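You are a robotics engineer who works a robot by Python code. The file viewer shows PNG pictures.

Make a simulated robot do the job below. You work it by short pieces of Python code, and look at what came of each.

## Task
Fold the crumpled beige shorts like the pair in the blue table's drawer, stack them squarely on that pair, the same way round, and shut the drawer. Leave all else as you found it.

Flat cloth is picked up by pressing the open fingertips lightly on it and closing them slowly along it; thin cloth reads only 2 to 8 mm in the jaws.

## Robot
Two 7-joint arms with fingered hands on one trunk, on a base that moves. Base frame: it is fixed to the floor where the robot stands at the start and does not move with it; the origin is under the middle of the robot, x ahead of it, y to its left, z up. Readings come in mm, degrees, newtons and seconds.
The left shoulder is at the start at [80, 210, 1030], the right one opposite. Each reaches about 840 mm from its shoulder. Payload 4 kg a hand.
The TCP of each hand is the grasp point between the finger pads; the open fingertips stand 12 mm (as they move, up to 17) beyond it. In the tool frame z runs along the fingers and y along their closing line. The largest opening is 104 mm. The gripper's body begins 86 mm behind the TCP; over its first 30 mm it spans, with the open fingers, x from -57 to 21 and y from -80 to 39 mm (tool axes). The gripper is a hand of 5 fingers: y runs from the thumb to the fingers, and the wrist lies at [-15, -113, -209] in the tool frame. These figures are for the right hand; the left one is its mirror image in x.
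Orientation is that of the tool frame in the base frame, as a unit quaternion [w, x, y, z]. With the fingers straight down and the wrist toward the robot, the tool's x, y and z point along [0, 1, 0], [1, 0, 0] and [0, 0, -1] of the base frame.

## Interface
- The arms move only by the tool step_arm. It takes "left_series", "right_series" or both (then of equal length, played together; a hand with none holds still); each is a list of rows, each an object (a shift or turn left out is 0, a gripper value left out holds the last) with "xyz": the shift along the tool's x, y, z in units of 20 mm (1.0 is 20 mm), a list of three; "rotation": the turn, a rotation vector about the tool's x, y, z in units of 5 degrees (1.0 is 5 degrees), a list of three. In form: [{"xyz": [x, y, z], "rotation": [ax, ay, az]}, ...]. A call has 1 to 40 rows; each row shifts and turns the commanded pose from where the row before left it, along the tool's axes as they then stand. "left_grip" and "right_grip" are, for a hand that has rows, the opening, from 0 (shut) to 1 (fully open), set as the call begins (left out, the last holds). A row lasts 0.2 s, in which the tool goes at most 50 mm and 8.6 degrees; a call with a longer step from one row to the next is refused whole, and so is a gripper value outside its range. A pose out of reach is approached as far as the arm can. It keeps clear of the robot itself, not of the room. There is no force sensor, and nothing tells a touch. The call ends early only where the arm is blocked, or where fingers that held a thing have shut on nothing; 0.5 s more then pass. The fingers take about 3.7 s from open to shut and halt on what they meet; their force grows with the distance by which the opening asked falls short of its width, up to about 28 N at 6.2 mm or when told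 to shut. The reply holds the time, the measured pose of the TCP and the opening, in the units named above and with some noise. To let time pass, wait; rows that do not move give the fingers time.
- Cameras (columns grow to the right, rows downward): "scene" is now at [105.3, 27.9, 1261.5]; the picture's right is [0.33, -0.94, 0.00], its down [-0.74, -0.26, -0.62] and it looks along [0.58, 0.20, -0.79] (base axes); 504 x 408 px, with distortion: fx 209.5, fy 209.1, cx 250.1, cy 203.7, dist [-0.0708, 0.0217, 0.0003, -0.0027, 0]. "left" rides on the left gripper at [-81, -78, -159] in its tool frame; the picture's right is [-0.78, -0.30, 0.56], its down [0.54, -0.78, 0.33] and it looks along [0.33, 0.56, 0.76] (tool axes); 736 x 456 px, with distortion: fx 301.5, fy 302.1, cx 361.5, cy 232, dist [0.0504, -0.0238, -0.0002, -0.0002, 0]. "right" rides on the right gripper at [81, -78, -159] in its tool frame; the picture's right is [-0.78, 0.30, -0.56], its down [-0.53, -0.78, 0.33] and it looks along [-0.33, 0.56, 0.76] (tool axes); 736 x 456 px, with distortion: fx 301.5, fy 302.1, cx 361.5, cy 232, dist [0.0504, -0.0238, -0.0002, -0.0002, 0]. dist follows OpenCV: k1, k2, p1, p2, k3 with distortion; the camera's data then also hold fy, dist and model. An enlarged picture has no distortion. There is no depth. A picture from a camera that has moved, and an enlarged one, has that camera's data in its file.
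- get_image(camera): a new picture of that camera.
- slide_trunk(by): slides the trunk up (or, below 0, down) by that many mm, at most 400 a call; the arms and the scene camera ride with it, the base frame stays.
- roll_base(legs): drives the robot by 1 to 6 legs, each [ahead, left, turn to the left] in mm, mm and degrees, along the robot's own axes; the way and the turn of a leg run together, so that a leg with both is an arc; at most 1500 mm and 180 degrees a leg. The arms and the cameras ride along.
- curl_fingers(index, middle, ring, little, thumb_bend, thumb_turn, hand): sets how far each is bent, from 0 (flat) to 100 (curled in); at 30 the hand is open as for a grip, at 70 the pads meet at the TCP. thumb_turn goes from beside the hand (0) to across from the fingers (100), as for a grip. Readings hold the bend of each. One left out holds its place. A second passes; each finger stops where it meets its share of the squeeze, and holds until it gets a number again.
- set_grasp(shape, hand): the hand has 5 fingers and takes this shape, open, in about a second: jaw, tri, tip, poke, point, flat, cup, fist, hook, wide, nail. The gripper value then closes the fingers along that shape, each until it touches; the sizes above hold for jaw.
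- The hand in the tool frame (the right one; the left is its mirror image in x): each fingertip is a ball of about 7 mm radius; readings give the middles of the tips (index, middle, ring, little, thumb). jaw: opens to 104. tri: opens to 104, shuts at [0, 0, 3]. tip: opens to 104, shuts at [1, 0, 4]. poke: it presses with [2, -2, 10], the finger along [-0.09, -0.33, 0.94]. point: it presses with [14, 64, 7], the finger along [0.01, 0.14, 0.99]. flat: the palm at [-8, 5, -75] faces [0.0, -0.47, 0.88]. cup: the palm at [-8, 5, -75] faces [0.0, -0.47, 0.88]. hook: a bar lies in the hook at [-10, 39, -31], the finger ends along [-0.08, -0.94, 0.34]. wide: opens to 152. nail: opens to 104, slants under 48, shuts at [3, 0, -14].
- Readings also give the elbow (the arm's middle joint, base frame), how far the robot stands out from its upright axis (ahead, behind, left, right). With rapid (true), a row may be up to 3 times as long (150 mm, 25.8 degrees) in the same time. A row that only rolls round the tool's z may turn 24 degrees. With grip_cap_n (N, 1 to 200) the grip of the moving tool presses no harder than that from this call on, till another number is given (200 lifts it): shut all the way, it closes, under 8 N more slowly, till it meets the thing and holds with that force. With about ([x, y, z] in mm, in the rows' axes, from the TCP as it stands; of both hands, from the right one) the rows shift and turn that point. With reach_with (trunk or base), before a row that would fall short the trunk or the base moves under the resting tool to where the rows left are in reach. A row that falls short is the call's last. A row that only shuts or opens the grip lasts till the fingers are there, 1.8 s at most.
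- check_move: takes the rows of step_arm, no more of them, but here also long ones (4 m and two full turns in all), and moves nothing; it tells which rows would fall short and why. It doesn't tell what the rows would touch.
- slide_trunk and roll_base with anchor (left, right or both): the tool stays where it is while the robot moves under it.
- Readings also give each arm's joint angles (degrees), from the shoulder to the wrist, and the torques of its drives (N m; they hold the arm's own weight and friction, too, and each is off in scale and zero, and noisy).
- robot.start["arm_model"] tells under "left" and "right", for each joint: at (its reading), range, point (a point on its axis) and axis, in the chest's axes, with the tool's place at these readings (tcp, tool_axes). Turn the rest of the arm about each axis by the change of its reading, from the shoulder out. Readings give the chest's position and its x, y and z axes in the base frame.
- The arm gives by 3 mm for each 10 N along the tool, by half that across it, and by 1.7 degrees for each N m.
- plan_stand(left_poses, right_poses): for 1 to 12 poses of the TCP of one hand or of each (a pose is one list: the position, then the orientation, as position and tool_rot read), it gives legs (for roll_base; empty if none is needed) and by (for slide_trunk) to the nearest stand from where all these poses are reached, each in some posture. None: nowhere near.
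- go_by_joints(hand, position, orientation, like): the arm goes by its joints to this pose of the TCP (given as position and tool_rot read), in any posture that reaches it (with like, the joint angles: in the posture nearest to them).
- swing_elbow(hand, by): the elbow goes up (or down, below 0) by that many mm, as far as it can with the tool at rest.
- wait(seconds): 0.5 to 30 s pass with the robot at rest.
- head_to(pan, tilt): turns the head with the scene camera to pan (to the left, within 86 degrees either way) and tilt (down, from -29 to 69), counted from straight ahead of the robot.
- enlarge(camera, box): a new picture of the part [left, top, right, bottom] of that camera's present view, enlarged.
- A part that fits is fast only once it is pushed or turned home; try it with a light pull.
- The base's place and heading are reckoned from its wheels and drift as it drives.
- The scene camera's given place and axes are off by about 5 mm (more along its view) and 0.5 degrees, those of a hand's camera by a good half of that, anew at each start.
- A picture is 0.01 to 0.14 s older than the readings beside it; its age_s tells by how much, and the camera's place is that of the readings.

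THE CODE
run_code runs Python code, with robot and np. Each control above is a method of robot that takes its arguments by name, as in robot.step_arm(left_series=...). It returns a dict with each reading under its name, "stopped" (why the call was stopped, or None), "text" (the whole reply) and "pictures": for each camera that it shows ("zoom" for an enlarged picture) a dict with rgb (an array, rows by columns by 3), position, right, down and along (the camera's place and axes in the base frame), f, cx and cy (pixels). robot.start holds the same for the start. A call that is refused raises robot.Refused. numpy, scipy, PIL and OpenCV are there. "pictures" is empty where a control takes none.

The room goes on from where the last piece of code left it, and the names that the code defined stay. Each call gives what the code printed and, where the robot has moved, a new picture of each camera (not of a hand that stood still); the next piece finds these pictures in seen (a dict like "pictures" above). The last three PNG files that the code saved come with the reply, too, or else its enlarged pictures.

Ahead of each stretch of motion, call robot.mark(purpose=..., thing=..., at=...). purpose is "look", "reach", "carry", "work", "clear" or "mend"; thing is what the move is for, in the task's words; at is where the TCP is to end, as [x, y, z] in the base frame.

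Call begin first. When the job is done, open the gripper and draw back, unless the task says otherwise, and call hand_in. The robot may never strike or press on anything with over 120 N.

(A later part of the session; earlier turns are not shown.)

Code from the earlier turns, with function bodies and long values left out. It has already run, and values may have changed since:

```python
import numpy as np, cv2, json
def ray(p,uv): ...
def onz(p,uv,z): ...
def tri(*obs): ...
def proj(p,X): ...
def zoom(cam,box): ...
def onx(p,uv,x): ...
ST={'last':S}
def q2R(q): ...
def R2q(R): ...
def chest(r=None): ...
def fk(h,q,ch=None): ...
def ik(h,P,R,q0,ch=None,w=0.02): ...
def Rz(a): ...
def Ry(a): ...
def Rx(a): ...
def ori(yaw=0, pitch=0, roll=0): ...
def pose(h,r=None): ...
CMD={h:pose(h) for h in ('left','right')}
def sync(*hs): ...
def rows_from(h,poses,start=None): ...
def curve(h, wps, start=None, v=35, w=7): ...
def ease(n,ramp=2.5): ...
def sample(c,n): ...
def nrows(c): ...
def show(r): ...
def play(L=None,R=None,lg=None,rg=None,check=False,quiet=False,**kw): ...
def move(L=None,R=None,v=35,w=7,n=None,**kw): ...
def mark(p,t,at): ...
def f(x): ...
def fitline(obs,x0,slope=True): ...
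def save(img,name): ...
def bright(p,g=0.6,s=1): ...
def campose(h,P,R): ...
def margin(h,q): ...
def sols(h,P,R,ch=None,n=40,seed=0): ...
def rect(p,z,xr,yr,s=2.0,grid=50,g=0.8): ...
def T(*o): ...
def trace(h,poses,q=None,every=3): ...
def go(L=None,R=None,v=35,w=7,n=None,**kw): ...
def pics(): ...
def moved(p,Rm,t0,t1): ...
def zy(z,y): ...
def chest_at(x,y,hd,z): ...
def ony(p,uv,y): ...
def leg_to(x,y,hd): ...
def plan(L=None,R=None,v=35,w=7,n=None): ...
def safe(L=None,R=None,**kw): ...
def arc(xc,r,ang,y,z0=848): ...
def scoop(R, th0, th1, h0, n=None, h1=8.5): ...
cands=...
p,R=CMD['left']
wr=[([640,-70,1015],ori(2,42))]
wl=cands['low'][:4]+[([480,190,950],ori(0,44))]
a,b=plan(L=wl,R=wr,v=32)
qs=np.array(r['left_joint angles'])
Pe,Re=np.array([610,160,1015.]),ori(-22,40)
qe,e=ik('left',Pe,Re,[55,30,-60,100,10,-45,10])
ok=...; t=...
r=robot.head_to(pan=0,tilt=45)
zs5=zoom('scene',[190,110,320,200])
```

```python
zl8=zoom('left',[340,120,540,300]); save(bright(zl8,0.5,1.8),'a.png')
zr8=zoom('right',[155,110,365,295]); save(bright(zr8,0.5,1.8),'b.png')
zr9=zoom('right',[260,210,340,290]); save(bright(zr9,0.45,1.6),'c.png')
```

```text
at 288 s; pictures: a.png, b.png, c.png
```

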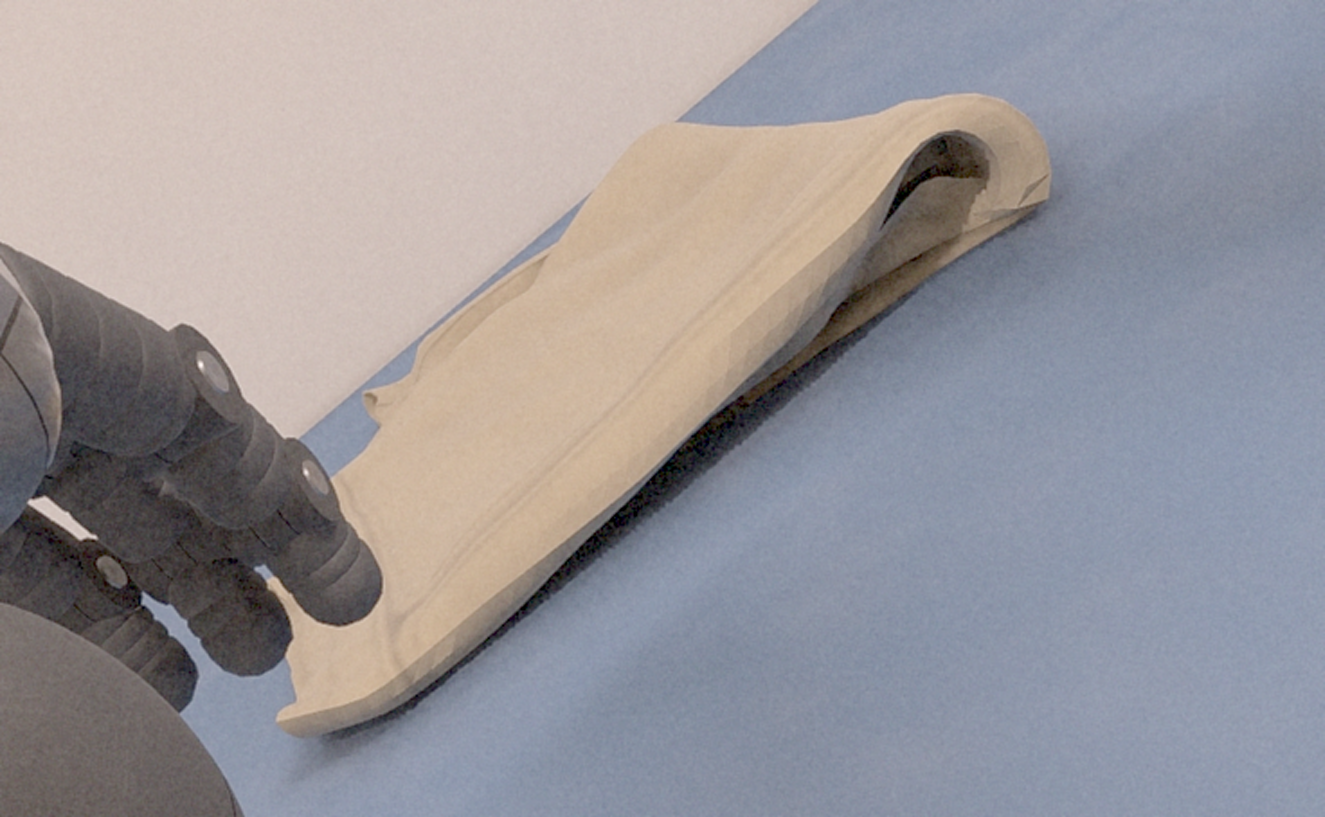

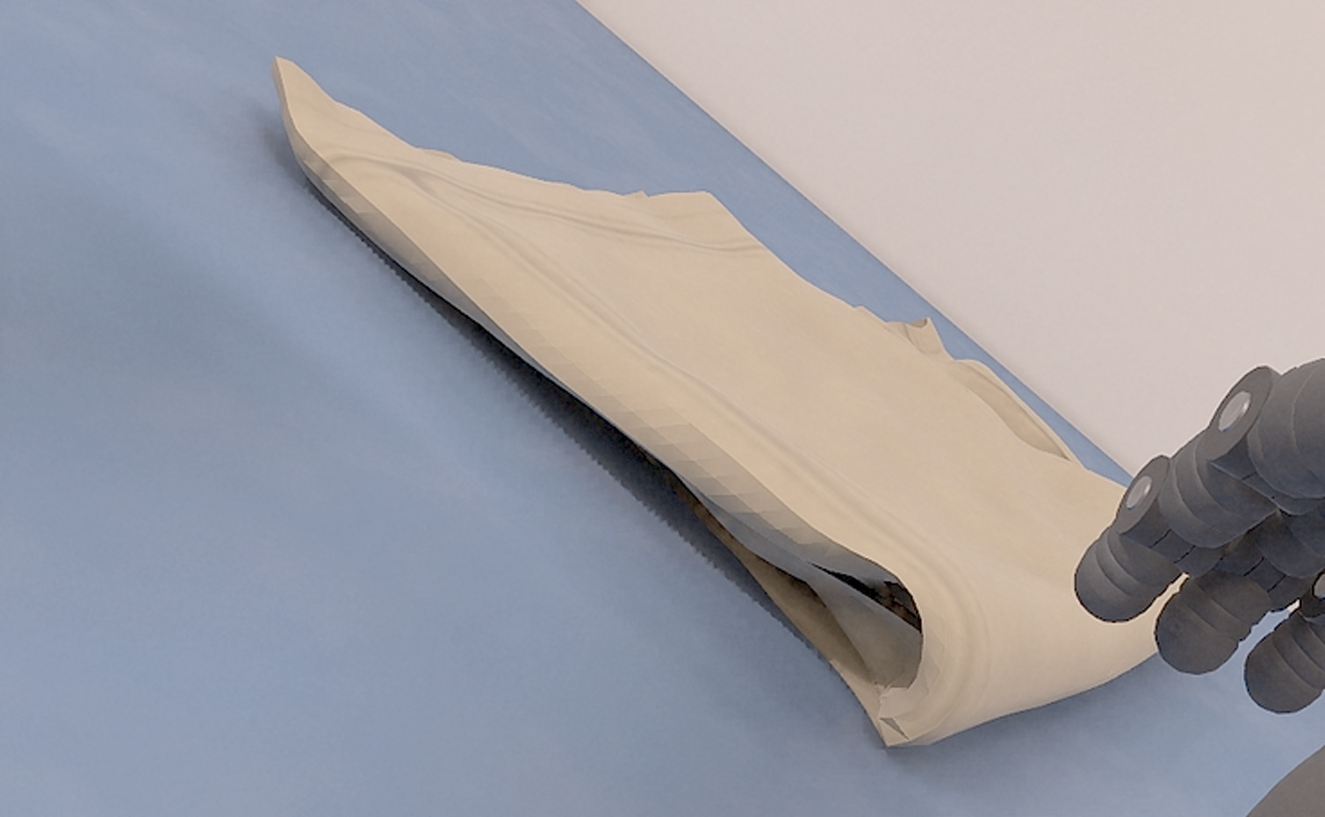

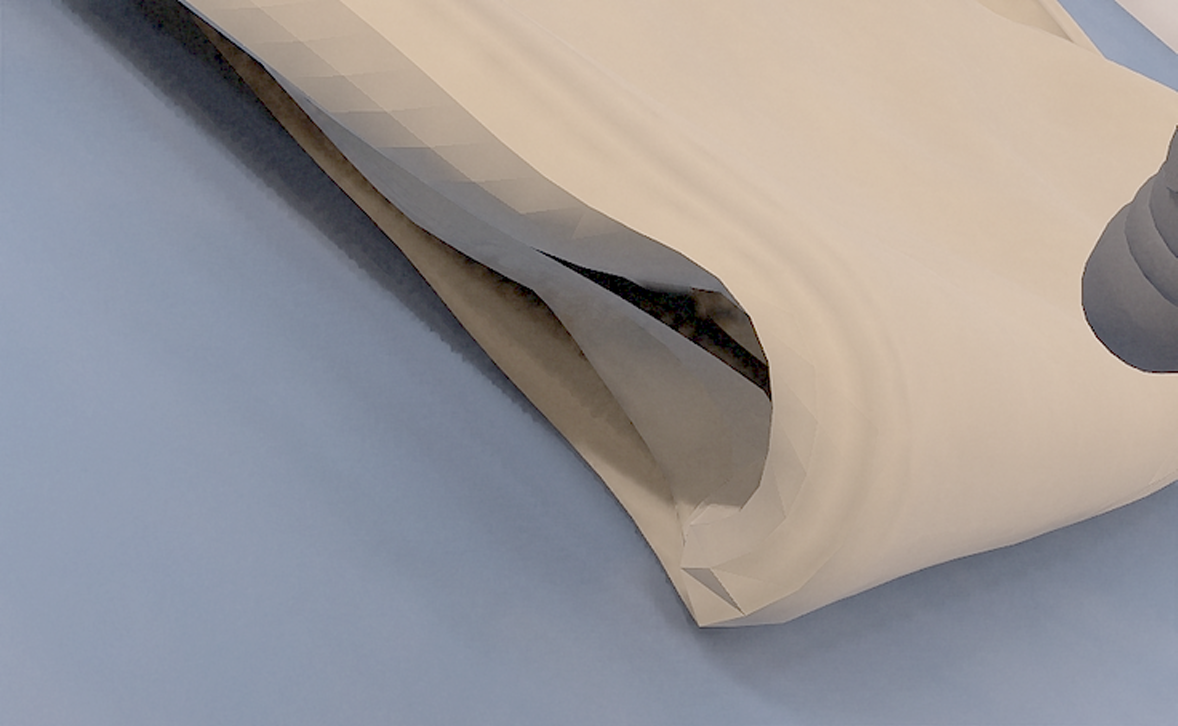

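```python
import inspect
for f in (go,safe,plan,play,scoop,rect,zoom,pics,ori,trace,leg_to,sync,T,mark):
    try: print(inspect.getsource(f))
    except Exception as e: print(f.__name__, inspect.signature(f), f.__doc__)
P=pics()
print(type(P), P.keys() if hasattr(P,'keys') else None)
```

```text
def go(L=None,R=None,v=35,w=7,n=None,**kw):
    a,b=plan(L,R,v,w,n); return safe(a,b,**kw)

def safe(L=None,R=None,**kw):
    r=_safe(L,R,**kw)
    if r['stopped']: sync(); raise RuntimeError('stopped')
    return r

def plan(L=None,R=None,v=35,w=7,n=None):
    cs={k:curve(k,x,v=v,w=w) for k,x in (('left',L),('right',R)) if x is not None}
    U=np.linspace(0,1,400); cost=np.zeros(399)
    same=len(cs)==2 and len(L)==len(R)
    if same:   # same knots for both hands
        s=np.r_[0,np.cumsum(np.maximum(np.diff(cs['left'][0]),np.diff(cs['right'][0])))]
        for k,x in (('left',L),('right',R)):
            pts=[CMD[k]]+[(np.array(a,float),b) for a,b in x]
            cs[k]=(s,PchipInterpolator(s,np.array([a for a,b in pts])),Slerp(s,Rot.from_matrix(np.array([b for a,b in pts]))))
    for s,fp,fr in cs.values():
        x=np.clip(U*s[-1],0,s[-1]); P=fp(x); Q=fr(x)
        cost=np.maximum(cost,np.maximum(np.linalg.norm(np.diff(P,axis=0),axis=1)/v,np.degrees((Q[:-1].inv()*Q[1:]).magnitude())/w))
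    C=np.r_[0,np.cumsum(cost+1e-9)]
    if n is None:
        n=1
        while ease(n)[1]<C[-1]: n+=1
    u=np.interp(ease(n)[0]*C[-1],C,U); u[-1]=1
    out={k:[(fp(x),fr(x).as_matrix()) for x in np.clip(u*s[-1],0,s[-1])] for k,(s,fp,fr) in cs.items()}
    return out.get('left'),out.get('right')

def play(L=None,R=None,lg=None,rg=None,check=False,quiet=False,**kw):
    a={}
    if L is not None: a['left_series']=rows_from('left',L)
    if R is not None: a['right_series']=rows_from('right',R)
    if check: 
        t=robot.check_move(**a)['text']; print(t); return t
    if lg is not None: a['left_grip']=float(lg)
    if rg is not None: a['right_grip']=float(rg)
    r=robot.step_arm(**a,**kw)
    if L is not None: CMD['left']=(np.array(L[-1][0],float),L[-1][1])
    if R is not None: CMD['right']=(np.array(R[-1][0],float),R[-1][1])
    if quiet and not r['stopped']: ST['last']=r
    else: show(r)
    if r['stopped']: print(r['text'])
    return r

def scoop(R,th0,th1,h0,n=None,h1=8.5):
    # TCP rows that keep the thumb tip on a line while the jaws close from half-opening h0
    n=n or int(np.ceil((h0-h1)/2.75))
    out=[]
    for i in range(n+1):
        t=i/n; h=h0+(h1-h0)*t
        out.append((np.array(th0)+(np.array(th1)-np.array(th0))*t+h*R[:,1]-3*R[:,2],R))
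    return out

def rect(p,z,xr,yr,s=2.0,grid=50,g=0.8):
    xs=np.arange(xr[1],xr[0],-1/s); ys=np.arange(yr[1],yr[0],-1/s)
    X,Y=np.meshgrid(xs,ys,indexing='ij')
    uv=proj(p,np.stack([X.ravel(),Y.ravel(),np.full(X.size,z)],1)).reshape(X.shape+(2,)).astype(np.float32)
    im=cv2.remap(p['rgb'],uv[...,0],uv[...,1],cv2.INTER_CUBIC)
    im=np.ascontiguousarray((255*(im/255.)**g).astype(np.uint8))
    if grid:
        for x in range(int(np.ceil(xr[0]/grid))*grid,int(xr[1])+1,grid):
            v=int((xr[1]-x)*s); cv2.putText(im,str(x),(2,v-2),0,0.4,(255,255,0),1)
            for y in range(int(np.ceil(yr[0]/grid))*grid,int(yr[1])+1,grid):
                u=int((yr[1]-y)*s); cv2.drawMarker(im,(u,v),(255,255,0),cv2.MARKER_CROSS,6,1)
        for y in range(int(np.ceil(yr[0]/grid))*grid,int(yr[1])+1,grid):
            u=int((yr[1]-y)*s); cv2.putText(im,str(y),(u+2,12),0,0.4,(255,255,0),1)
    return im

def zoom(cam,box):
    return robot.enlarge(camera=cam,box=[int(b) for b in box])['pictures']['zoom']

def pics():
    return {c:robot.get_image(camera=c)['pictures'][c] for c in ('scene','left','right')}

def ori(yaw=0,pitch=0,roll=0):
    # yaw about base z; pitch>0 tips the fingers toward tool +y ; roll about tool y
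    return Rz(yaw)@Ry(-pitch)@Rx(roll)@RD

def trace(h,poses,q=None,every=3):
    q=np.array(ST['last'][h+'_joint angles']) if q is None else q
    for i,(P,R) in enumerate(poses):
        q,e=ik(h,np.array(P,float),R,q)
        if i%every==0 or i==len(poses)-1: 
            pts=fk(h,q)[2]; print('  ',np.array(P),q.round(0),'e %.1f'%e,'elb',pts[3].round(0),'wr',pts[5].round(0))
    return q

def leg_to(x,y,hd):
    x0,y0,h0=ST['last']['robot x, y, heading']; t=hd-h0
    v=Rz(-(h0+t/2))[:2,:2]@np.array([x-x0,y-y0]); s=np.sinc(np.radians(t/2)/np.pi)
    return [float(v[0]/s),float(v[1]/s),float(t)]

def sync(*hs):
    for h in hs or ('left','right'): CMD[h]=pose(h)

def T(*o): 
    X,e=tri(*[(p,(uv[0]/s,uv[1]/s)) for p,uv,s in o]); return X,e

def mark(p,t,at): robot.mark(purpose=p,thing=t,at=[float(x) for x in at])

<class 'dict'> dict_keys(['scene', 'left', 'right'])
at 288 s; pictures: none, as the robot has not moved
```

```python
save(bright(P['scene'],0.8,2),'s.png'); save(bright(P['left'],0.8,1.5),'l.png'); save(bright(P['right'],0.8,1.5),'r.png')
for k in P: print(k,np.round(P[k]['position']),np.round(P[k]['along'],2))
print(ST['last']['text'])
```

```text
scene [ 156.  228. 1368.] [ 0.7  0.  -0.7]
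left [451. 385. 986.] [ 1.  -0.  -0.2]
right [497. 147. 992.] [ 1.   0.1 -0.3]
time: 287.7
left_position: [631.2, 400.3, 915.2]
left_tool_rot: [0.282, 0.778, 0.528, 0.191]
left_finger_gap: 39.1
left_shape: jaw
left_bend: [56.0, 55.0, 56.0, 55.0, 54.0, 100.0]
left_fingertips: [[-6.3, 25.4, 4.2], [11.3, 26.1, 4.5], [28.4, 26.0, 0.1], [42.9, 29.5, -11.9], [0.0, -26.2, 3.2]]
left_joint angles: [64.8, 62.0, -95.2, 102.3, 16.2, -20.6, 46.9]
left_joint torques: [-0.75, 9.4, 4.49, 4.2, -0.25, 0.75, -0.05]
left_elbow: [198.0, 688.0, 988.0]
right_position: [676.4, 139.5, 915.6]
right_tool_rot: [0.178, 0.514, 0.794, 0.273]
right_finger_gap: 60.5
right_shape: jaw
right_bend: [47.0, 46.0, 46.0, 46.0, 47.0, 100.0]
right_fingertips: [[5.8, 37.8, 3.2], [-10.8, 38.3, 3.8], [-27.4, 39.4, 0.5], [-42.5, 41.1, -12.9], [-0.3, -39.0, 2.4]]
right_joint angles: [44.9, 42.1, -67.7, 95.6, 24.3, -35.2, 16.1]
right_joint torques: [0.21, 9.03, 3.77, 5.08, -0.24, 1.15, 0.0]
right_elbow: [257.0, -130.0, 900.0]
trunk travel left (down, up): [-502.0, 338.0]
robot x, y, heading: [37.1, 225.8, 1.8]
stands out: [680.0, 270.0, 540.0, 440.0]
chest position: [42.1, 223.7, 1127.4]
chest axes: [[0.9994, 0.0348, -0.0025], [-0.0348, 0.9994, -0.0003], [0.0025, 0.0004, 1.0]]
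head pan, tilt: [0.1, 45.1]
at 288 s; pictures: s.png, l.png, r.png
```

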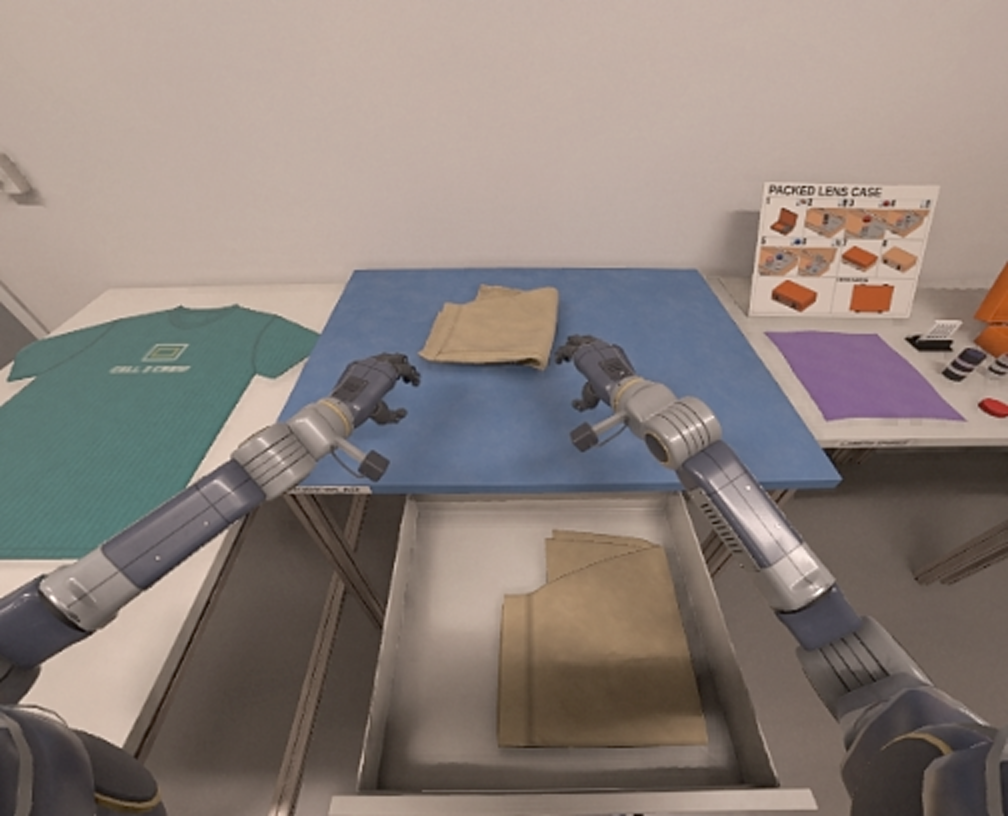

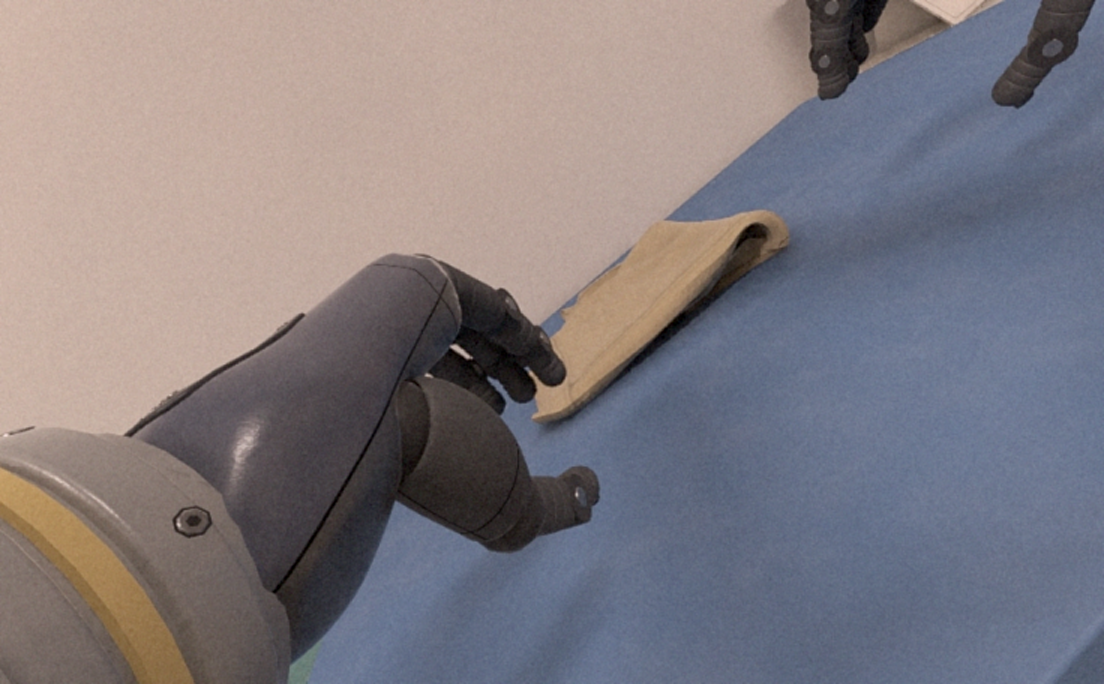

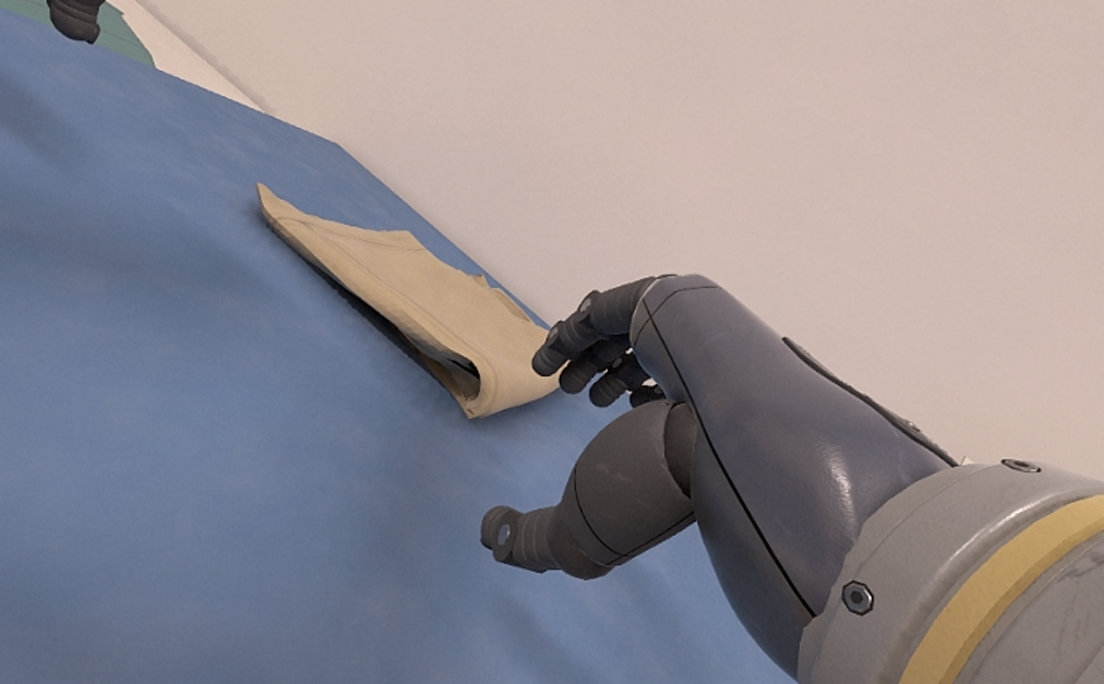

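```python
zs6=zoom('scene',[195,125,295,200]); zl10=zoom('left',[335,110,555,300]); zr10=zoom('right',[150,105,400,295])
print(zs6['rgb'].shape,zl10['rgb'].shape,zr10['rgb'].shape)
save(rect(zs6,860,(720,1130),(60,470),2.2),'a.png'); save(bright(zl10,0.6,1.4),'b.png'); save(bright(zr10,0.6,1.4),'c.png')
```

```text
(408, 504, 3) (454, 736, 3) (454, 736, 3)
at 288 s; pictures: a.png, b.png, c.png
```

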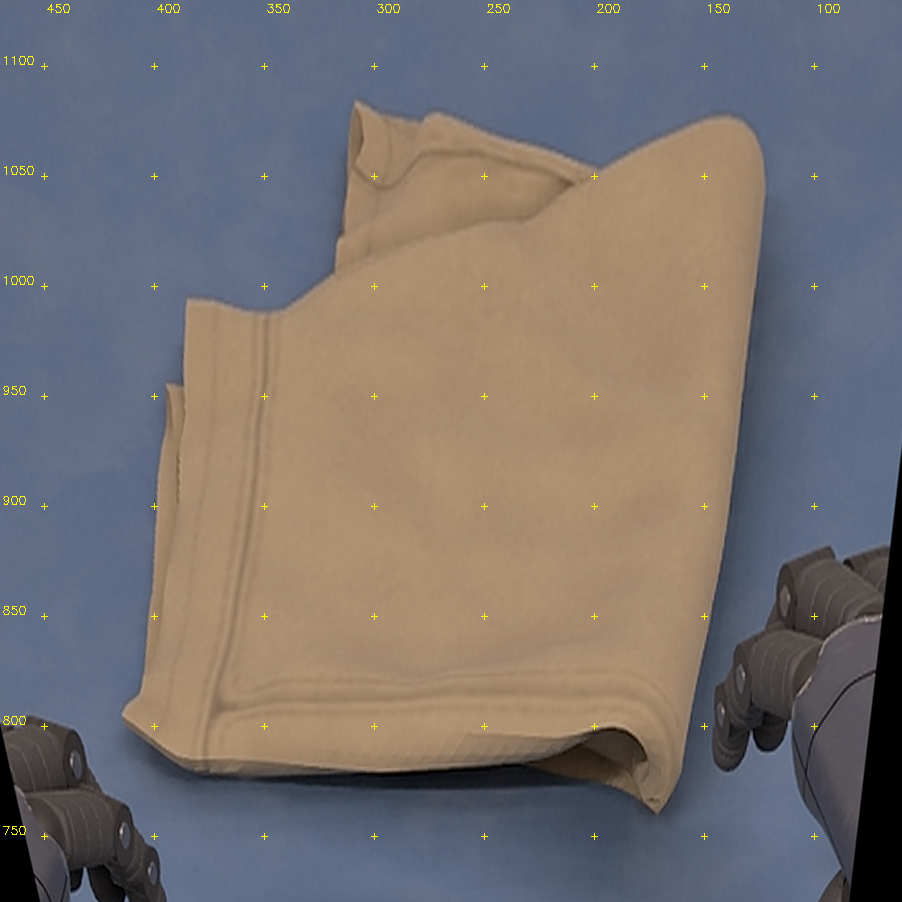

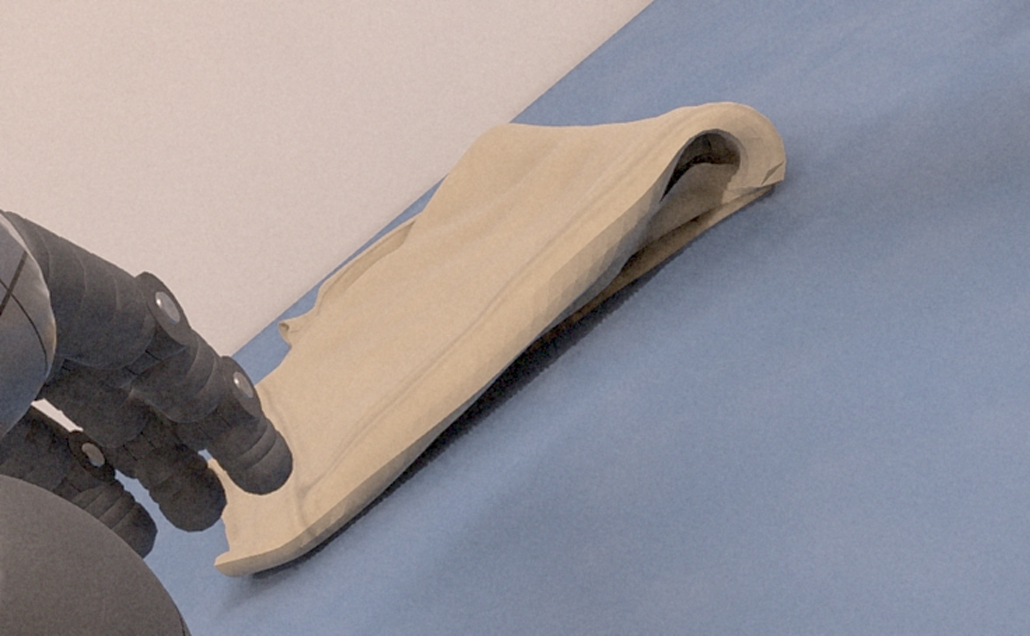

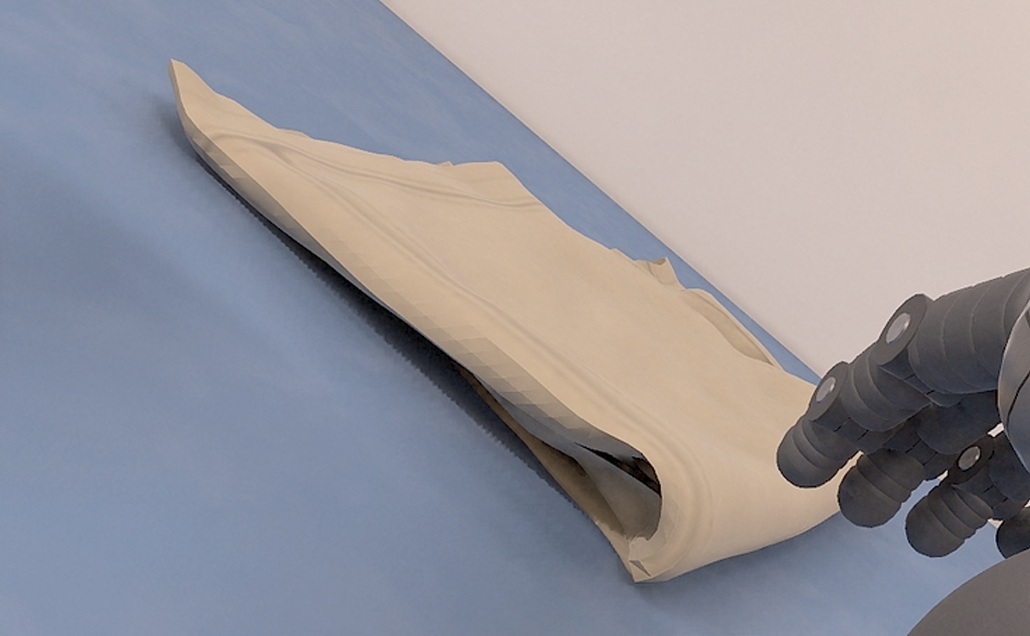

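```python
np.set_printoptions(precision=1,suppress=True)
print('crotch',T((zl10,(781,182),1.4),(zr10,(637,580),1.4)))
print('waist near',T((zl10,(217,558),1.4),(zr10,(172,60),1.4)))
print('waist far',T((zl10,(209,460),1.4),(zr10,(497,162),1.4)))
def curve3(pa,ca,pb,cb,s=1.4):
    cb=np.array(cb,float); t=np.linspace(0,len(cb)-1,200); cbi=np.stack([np.interp(t,range(len(cb)),cb[:,k]) for k in (0,1)],1)
    for u in ca:
        res=[T((pa,u,s),(pb,v,s)) for v in cbi]
        i=int(np.argmin([np.max(e) for X,e in res])); print('  ',u,res[i][0],np.round(res[i][1],1),cbi[i])
print('lower inseam'); curve3(zl10,[(750,202),(700,233),(660,261),(620,288),(580,314)],zr10,[(634,578),(590,518),(530,448),(490,404),(456,366)])
print('flap edge'); curve3(zl10,[(735,140),(700,133),(672,170),(640,235),(600,280),(540,340),(470,405),(400,470),(330,530)],zr10,[(660,510),(660,480),(640,450),(590,425),(530,408),(470,370),(400,315),(330,262),(260,208),(200,155),(185,135)])
print(CMD)
```

```text
crotch (array([784.4, 174.8, 844.3]), [0.7, 0.7])
waist near (array([808.5, 415.9, 861.9]), [1.8, 1.8])
waist far (array([1015.3,  401.1,  847.3]), [6.0, 6.0])
lower inseam
   (750, 202) [782.5 189.6 847.6] [0. 0.] [606.6 540.6]
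   (700, 233) [786.5 208.7 849. ] [0. 0.] [569.2 493.7]
   (660, 261) [791.7 224.  848.5] [0. 0.] [540.3 460. ]
   (620, 288) [793.  241.1 849.9] [0. 0.] [505.5 421. ]
   (580, 314) [792.4 258.8 852.3] [0. 0.] [468.3 379.7]
flap edge
   (735, 140) [724.8 217.7 889.4] [0. 0.] [525.8 405.3]
   (700, 133) [773.1 197.  881.5] [0.5 0.5] [640.8 451.2]
   (672, 170) [798.9 198.3 869.7] [0. 0.] [646.8 460.3]
   (640, 235) [776.9 231.8 866.5] [0. 0.] [531.8 408.5]
   (600, 280) [906.1 199.4 814.4] [0. 0.] [660.  505.5]
   (540, 340) [841.4 260.5 835.6] [0. 0.] [510.7 395.8]
   (470, 405) [750.8 319.5 868.9] [0. 0.] [264.2 211.3]
   (400, 470) [766.2 347.7 861.1] [0. 0.] [221.4 173.9]
   (330, 530) [1347.9  366.   628.4] [0. 0.] [574.  420.5]
{'left': (array([631. , 400. , 915.8]), array([[ 0.4,  0.7,  0.6],
       [ 0.9, -0.3, -0.2],
       [-0. ,  0.6, -0.8]])), 'right': (array([675.9, 139.4, 915.8]), array([[-0.4,  0.7,  0.6],
       [ 0.9,  0.3,  0.3],
       [-0. ,  0.6, -0.8]]))}
at 288 s; pictures: none, as the robot has not moved
```

```python
RA=ori(18,36)
sc=scoop(RA,(768,186,850.3),(798,196,850.3),38)
print(sc[0][0],sc[-1][0],len(sc))
a,b=plan(R=[((752,180,889),ori(19,36)),(sc[0][0],RA)],v=30)
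play(R=b+sc[1:],check=True)
trace('right',b+sc[1:],every=4)
```

```text
[795.6 195.  875.1] [802.9 197.6 857.7] 12
every row is in reach
right fingertips at the last pose, as now bent (base frame): [[833.0, 213.0, 876.0], [838.0, 197.0, 876.0], [842.0, 180.0, 880.0], [841.0, 164.0, 891.0], [775.0, 188.0, 832.0]]
   [679.8 142.  914.3] [ 43.  42. -67.  94.  23. -35.  17.] e 0.0 elb [ 263. -128.  899.] wr [ 486.   40. 1010.]
   [755.2 181.3 887.9] [ 23.  48. -57.  73.  11. -32.  29.] e 0.0 elb [323. -77. 918.] wr [557.  97. 990.]
   [796.2 195.2 873.5] [ 15.  53. -54.  59.   9. -26.  32.] e 0.0 elb [349. -51. 935.] wr [596. 115. 976.]
   [798.9 196.1 867.2] [ 14.  52. -54.  57.   9. -24.  33.] e 0.0 elb [350. -49. 935.] wr [599. 116. 970.]
   [801.5 197.1 860.9] [ 13.  52. -53.  56.   8. -23.  33.] e 0.0 elb [350. -46. 934.] wr [602. 116. 963.]
   [802.9 197.6 857.7] [ 13.  52. -53.  55.   8. -22.  33.] e 0.0 elb [351. -44. 934.] wr [603. 117. 960.]
at 288 s; pictures: scene
```

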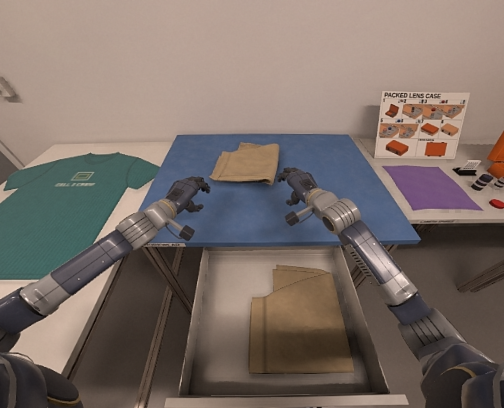

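```python
mark('reach','beige shorts (folded), corner by the cross fold',sc[0][0])
r=safe(R=b)
P=pics(); zl11=zoom('left',[400,60,620,250]); zr11=zoom('right',[230,190,450,380])
save(bright(zl11,0.6,1.4),'a.png'); save(bright(zr11,0.6,1.4),'b.png')
```

```text
t 290.5 stopped None base [37.1, 225.8, 1.8] chest [42.5, 224.0, 1127.4]
  left [631.2 400.5 915.1] err [ 0.2  0.5 -0.7] ang 0.0 gap 39.1 q [ 65.  62. -95. 102.  16. -21.  47.] elb [198.0, 688.0, 988.0]
  right [795.6 195.  874.4] err [ 0.   0.  -0.7] ang 0.2 gap 60.5 q [ 15.  52. -53.  60.   9. -26.  31.] elb [345.0, -50.0, 932.0]
at 290 s; pictures: scene, right, a.png, b.png
```

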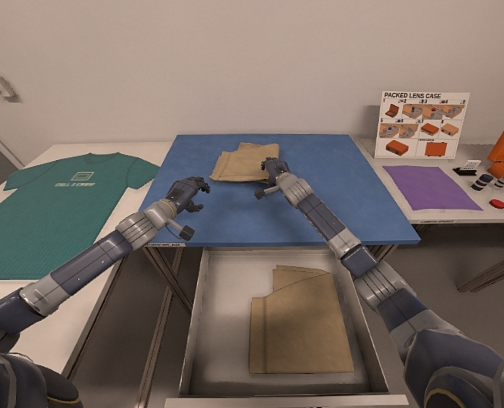

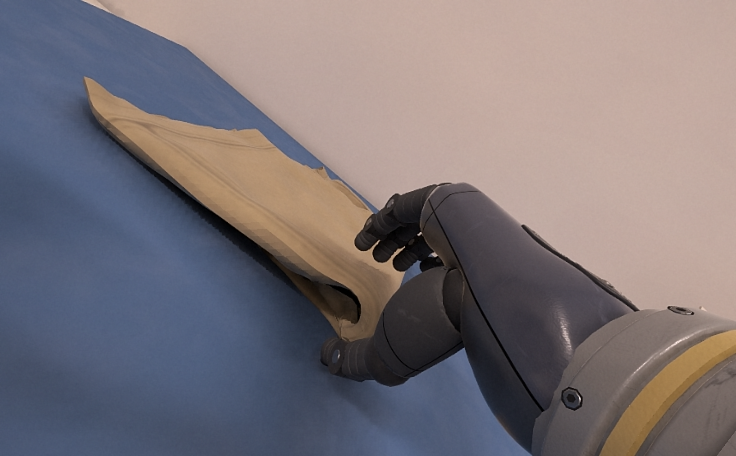

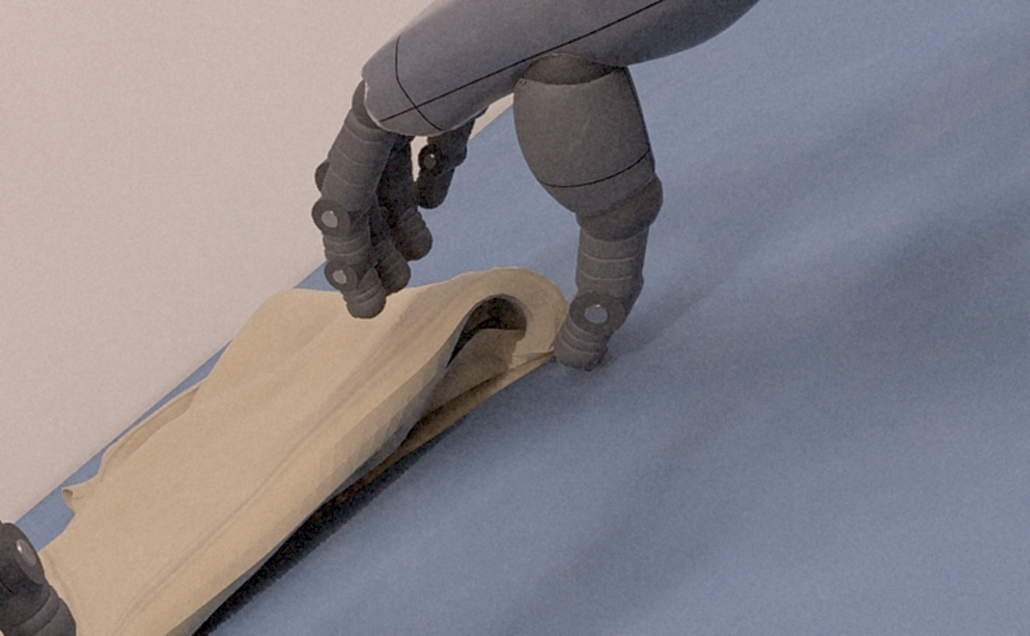

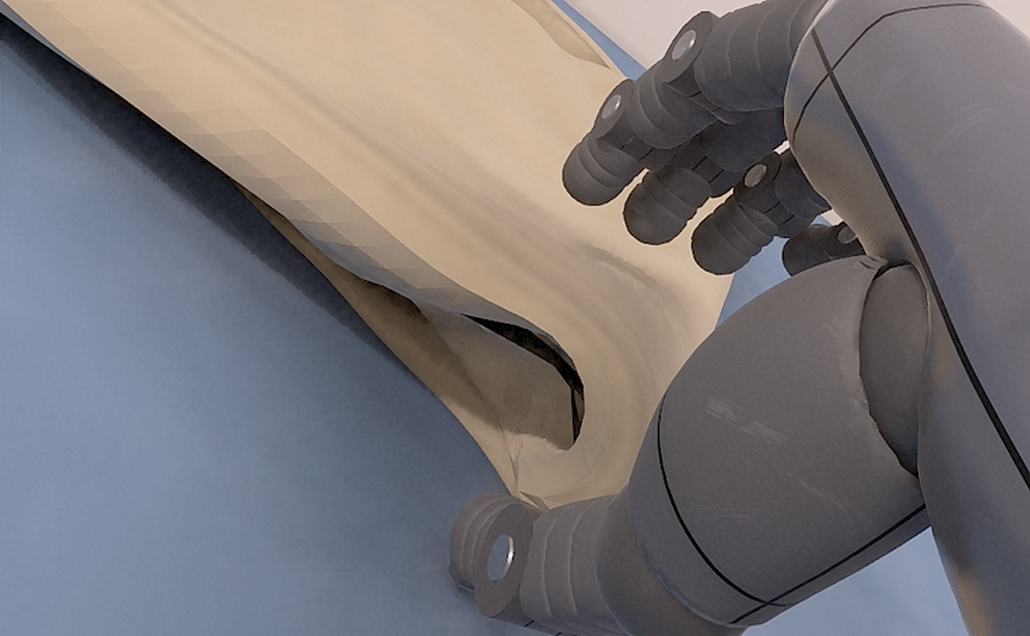

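```python
sc=scoop(RA,(768,186,850.3),(800,198,850.3),38)
mark('reach','beige shorts (folded), corner by the cross fold',sc[-1][0])
r=safe(R=sc[1:]+[sc[-1]]*3,rg=0)
print(r['right_fingertips'],r['right_bend'])
P=pics(); zl11=zoom('left',[400,60,620,250]); zr11=zoom('right',[230,190,450,380])
save(bright(zl11,0.6,1.4),'a.png'); save(bright(zr11,0.6,1.4),'b.png')
```

```text
t 293.8 stopped None base [37.1, 225.8, 1.8] chest [42.1, 224.2, 1127.5]
  left [631.1 400.7 915.1] err [ 0.1  0.7 -0.7] ang 0.0 gap 39.1 q [ 65.  62. -95. 102.  16. -21.  47.] elb [198.0, 688.0, 988.0]
  right [805.6 199.1 861.4] err [ 0.7 -0.5  3.7] ang 0.7 gap 0.0 q [ 13.  52. -53.  55.   8. -22.  33.] elb [350.0, -43.0, 935.0]
[[5.7, 6.9, 4.0], [-14.1, 4.3, 5.5], [-27.5, 0.8, 0.4], [-42.7, 1.9, -11.8], [0.7, -7.7, 3.3]] [66.0, 70.0, 71.0, 71.0, 71.0, 100.0]
at 294 s; pictures: scene, right, a.png, b.png
```

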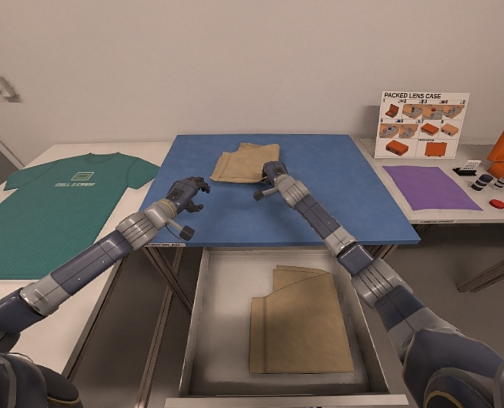

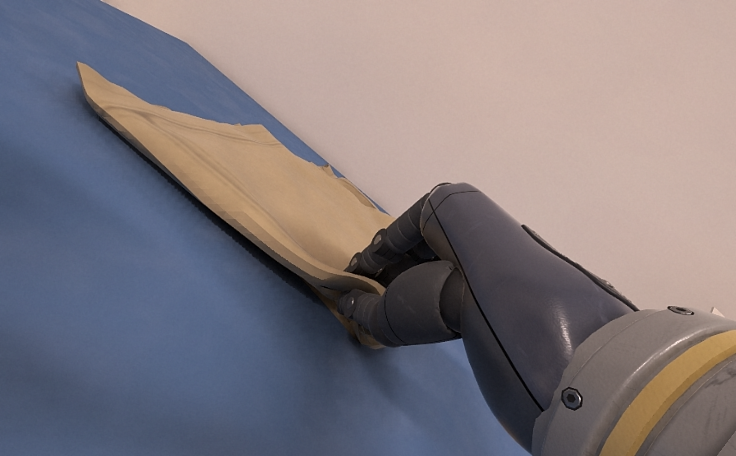

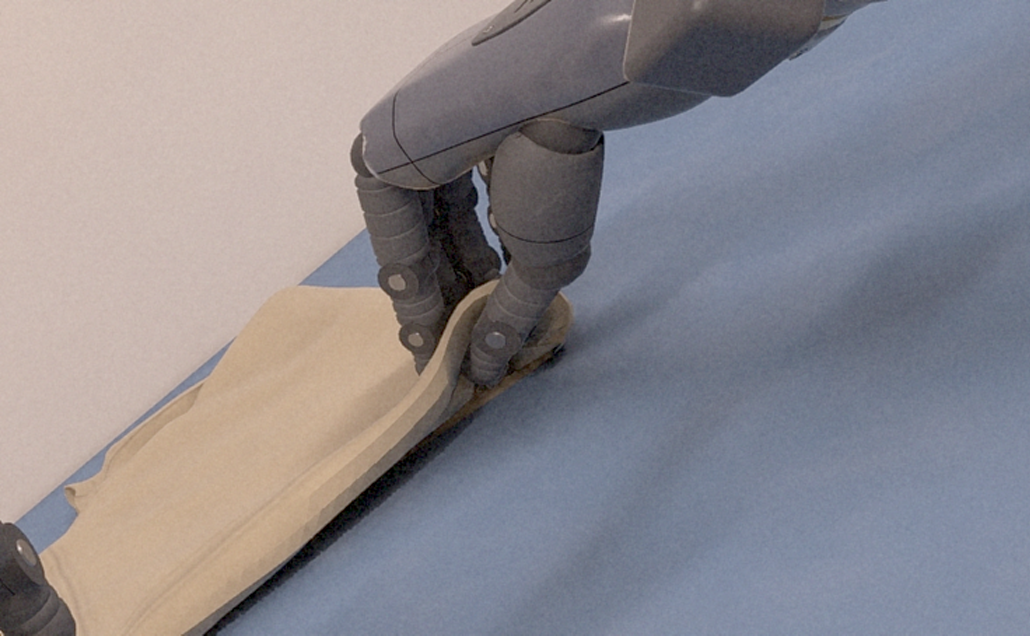

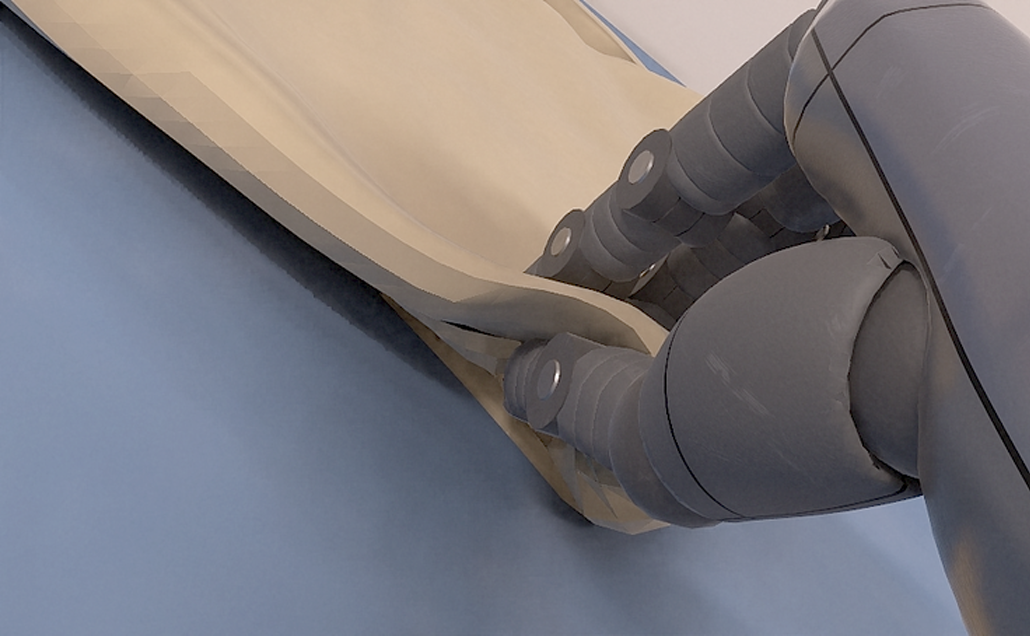

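```python
RB=ori(-22,45)
th0=np.array([790,329,850.6]); th1=np.array([811,320.5,850.6])
scB=scoop(RB,th0,th1,27)
pre=scB[0][0]-np.array([40*np.cos(np.radians(22)),-40*np.sin(np.radians(22)),-1.5])
aB,_=plan(L=[(pre,RB),(scB[0][0],RB)],v=28)
print(len(aB),pre,scB[0][0],scB[-1][0])
play(L=aB+scB[1:],check=True)
trace('left',aB+scB[1:],every=2)
```

```text
10 [768.6 337.6 873.3] [805.7 322.6 871.8] [814.6 319.  858.7]
every row is in reach
left fingertips at the last pose, as now bent (base frame): [[831.0, 306.0, 873.0], [838.0, 322.0, 873.0], [842.0, 338.0, 876.0], [842.0, 355.0, 887.0], [799.0, 326.0, 836.0]]
   [635.2 397.9 913.5] [ 64.  62. -95. 101.  16. -20.  47.] e 0.0 elb [203. 685. 986.] wr [ 435.  494. 1001.]
   [669.8 381.3 897.2] [ 56.  57. -91.  92.  12. -17.  47.] e 0.0 elb [229. 661. 967.] wr [468. 478. 979.]
   [715.1 360.7 881.9] [ 45.  54. -84.  80.   8. -13.  47.] e 0.0 elb [262. 628. 952.] wr [511. 459. 957.]
   [762.3 340.3 873.8] [ 34.  54. -76.  66.   6.  -7.  47.] e 0.0 elb [297. 591. 948.] wr [557. 440. 942.]
   [800.9 324.6 871.8] [ 24.  57. -71.  54.   6.  -3.  48.] e 0.0 elb [328. 561. 959.] wr [595. 424. 940.]
   [807.  322.1 869.9] [ 22.  58. -70.  51.   6.  -2.  48.] e 0.0 elb [333. 555. 961.] wr [601. 421. 938.]
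   [809.5 321.1 866.2] [ 21.  57. -70.  50.   5.  -1.  47.] e 0.0 elb [334. 551. 960.] wr [604. 420. 934.]
   [812.1 320.1 862.5] [ 20.  57. -69.  48.   5.  -0.  47.] e 0.0 elb [335. 547. 959.] wr [606. 419. 930.]
   [814.6 319.  858.7] [ 19.  57. -68.  47.   5.   1.  47.] e 0.0 elb [337. 543. 958.] wr [609. 418. 926.]
at 294 s; pictures: scene
```

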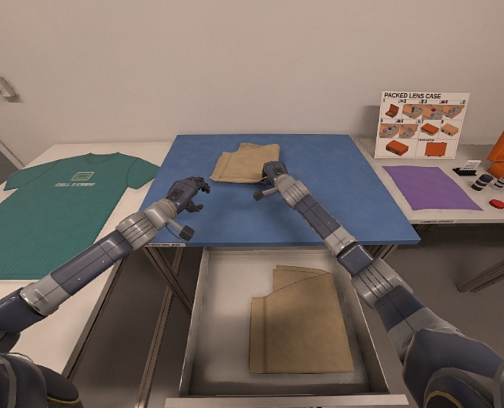

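```python
mark('reach','beige shorts (folded), near edge by the waistband',scB[0][0])
r=safe(L=aB)
P=pics(); zl11=zoom('left',[290,190,510,380]); zr11=zoom('right',[60,40,300,250])
save(bright(zl11,0.6,1.4),'a.png'); save(bright(zr11,0.6,1.4),'b.png')
```

```text
t 296.2 stopped None base [37.1, 225.8, 1.8] chest [42.6, 223.7, 1127.5]
  left [805.7 322.9 870.6] err [-0.   0.3 -1.2] ang 0.2 gap 39.1 q [ 23.  57. -71.  53.   7.  -3.  46.] elb [330.0, 558.0, 960.0]
  right [805.7 198.4 861.6] err [ 0.8 -1.2  3.9] ang 0.7 gap 0.0 q [ 13.  52. -53.  55.   7. -22.  33.] elb [349.0, -43.0, 934.0]
at 296 s; pictures: scene, left, a.png, b.png
```

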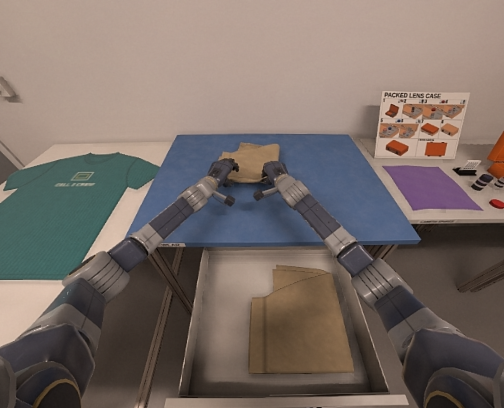

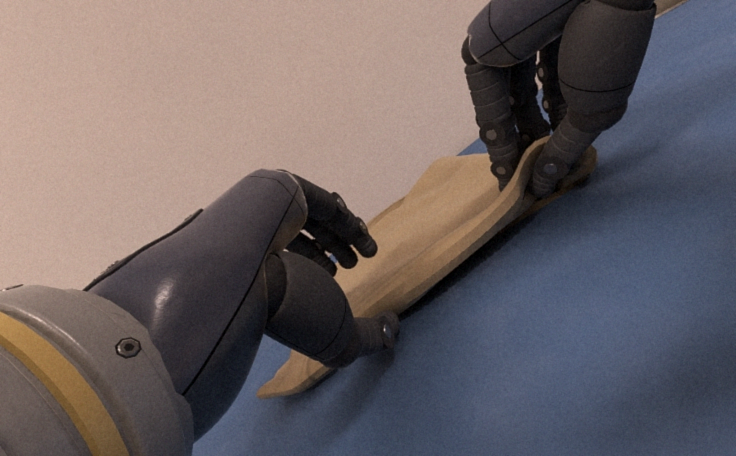

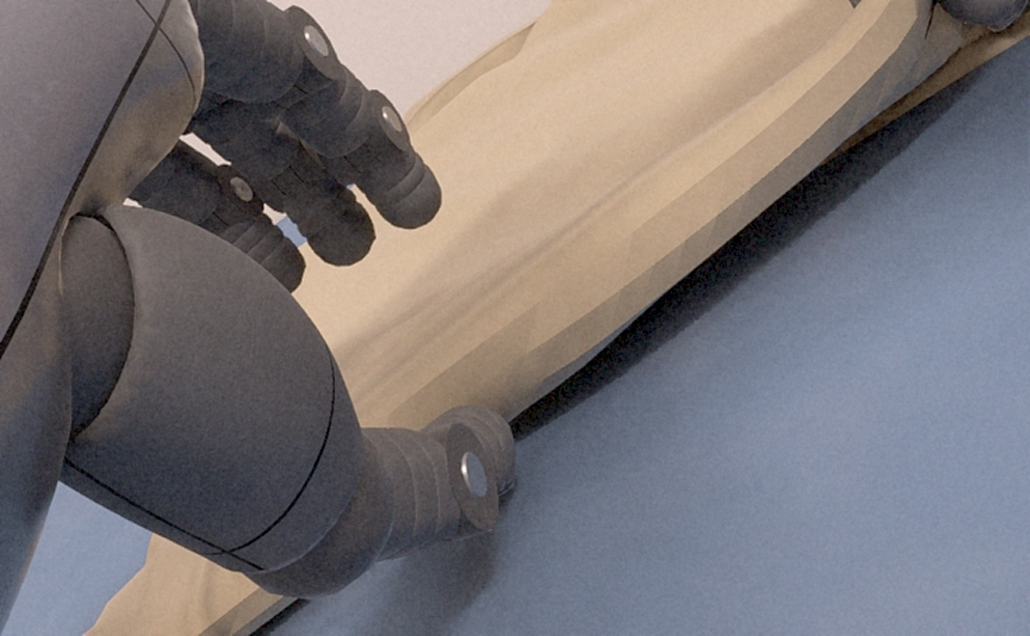

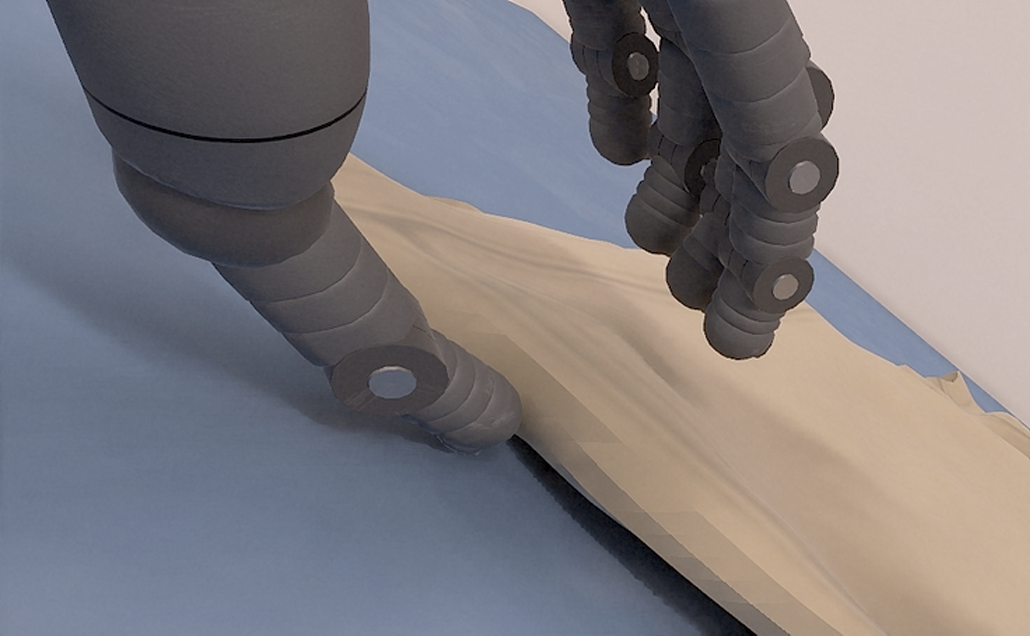

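```python
zs7=zoom('scene',[195,125,295,200])
save(np.hstack([rect(zs6,860,(720,1130),(80,450),1.7),rect(zs7,860,(720,1130),(80,450),1.7)]),'a.png')
save(bright(P['right'],0.7,1.5),'b.png')
zl12=zoom('left',[230,270,450,440]); save(bright(zl12,0.6,1.4),'c.png')
```

```text
at 296 s; pictures: a.png, b.png, c.png
```

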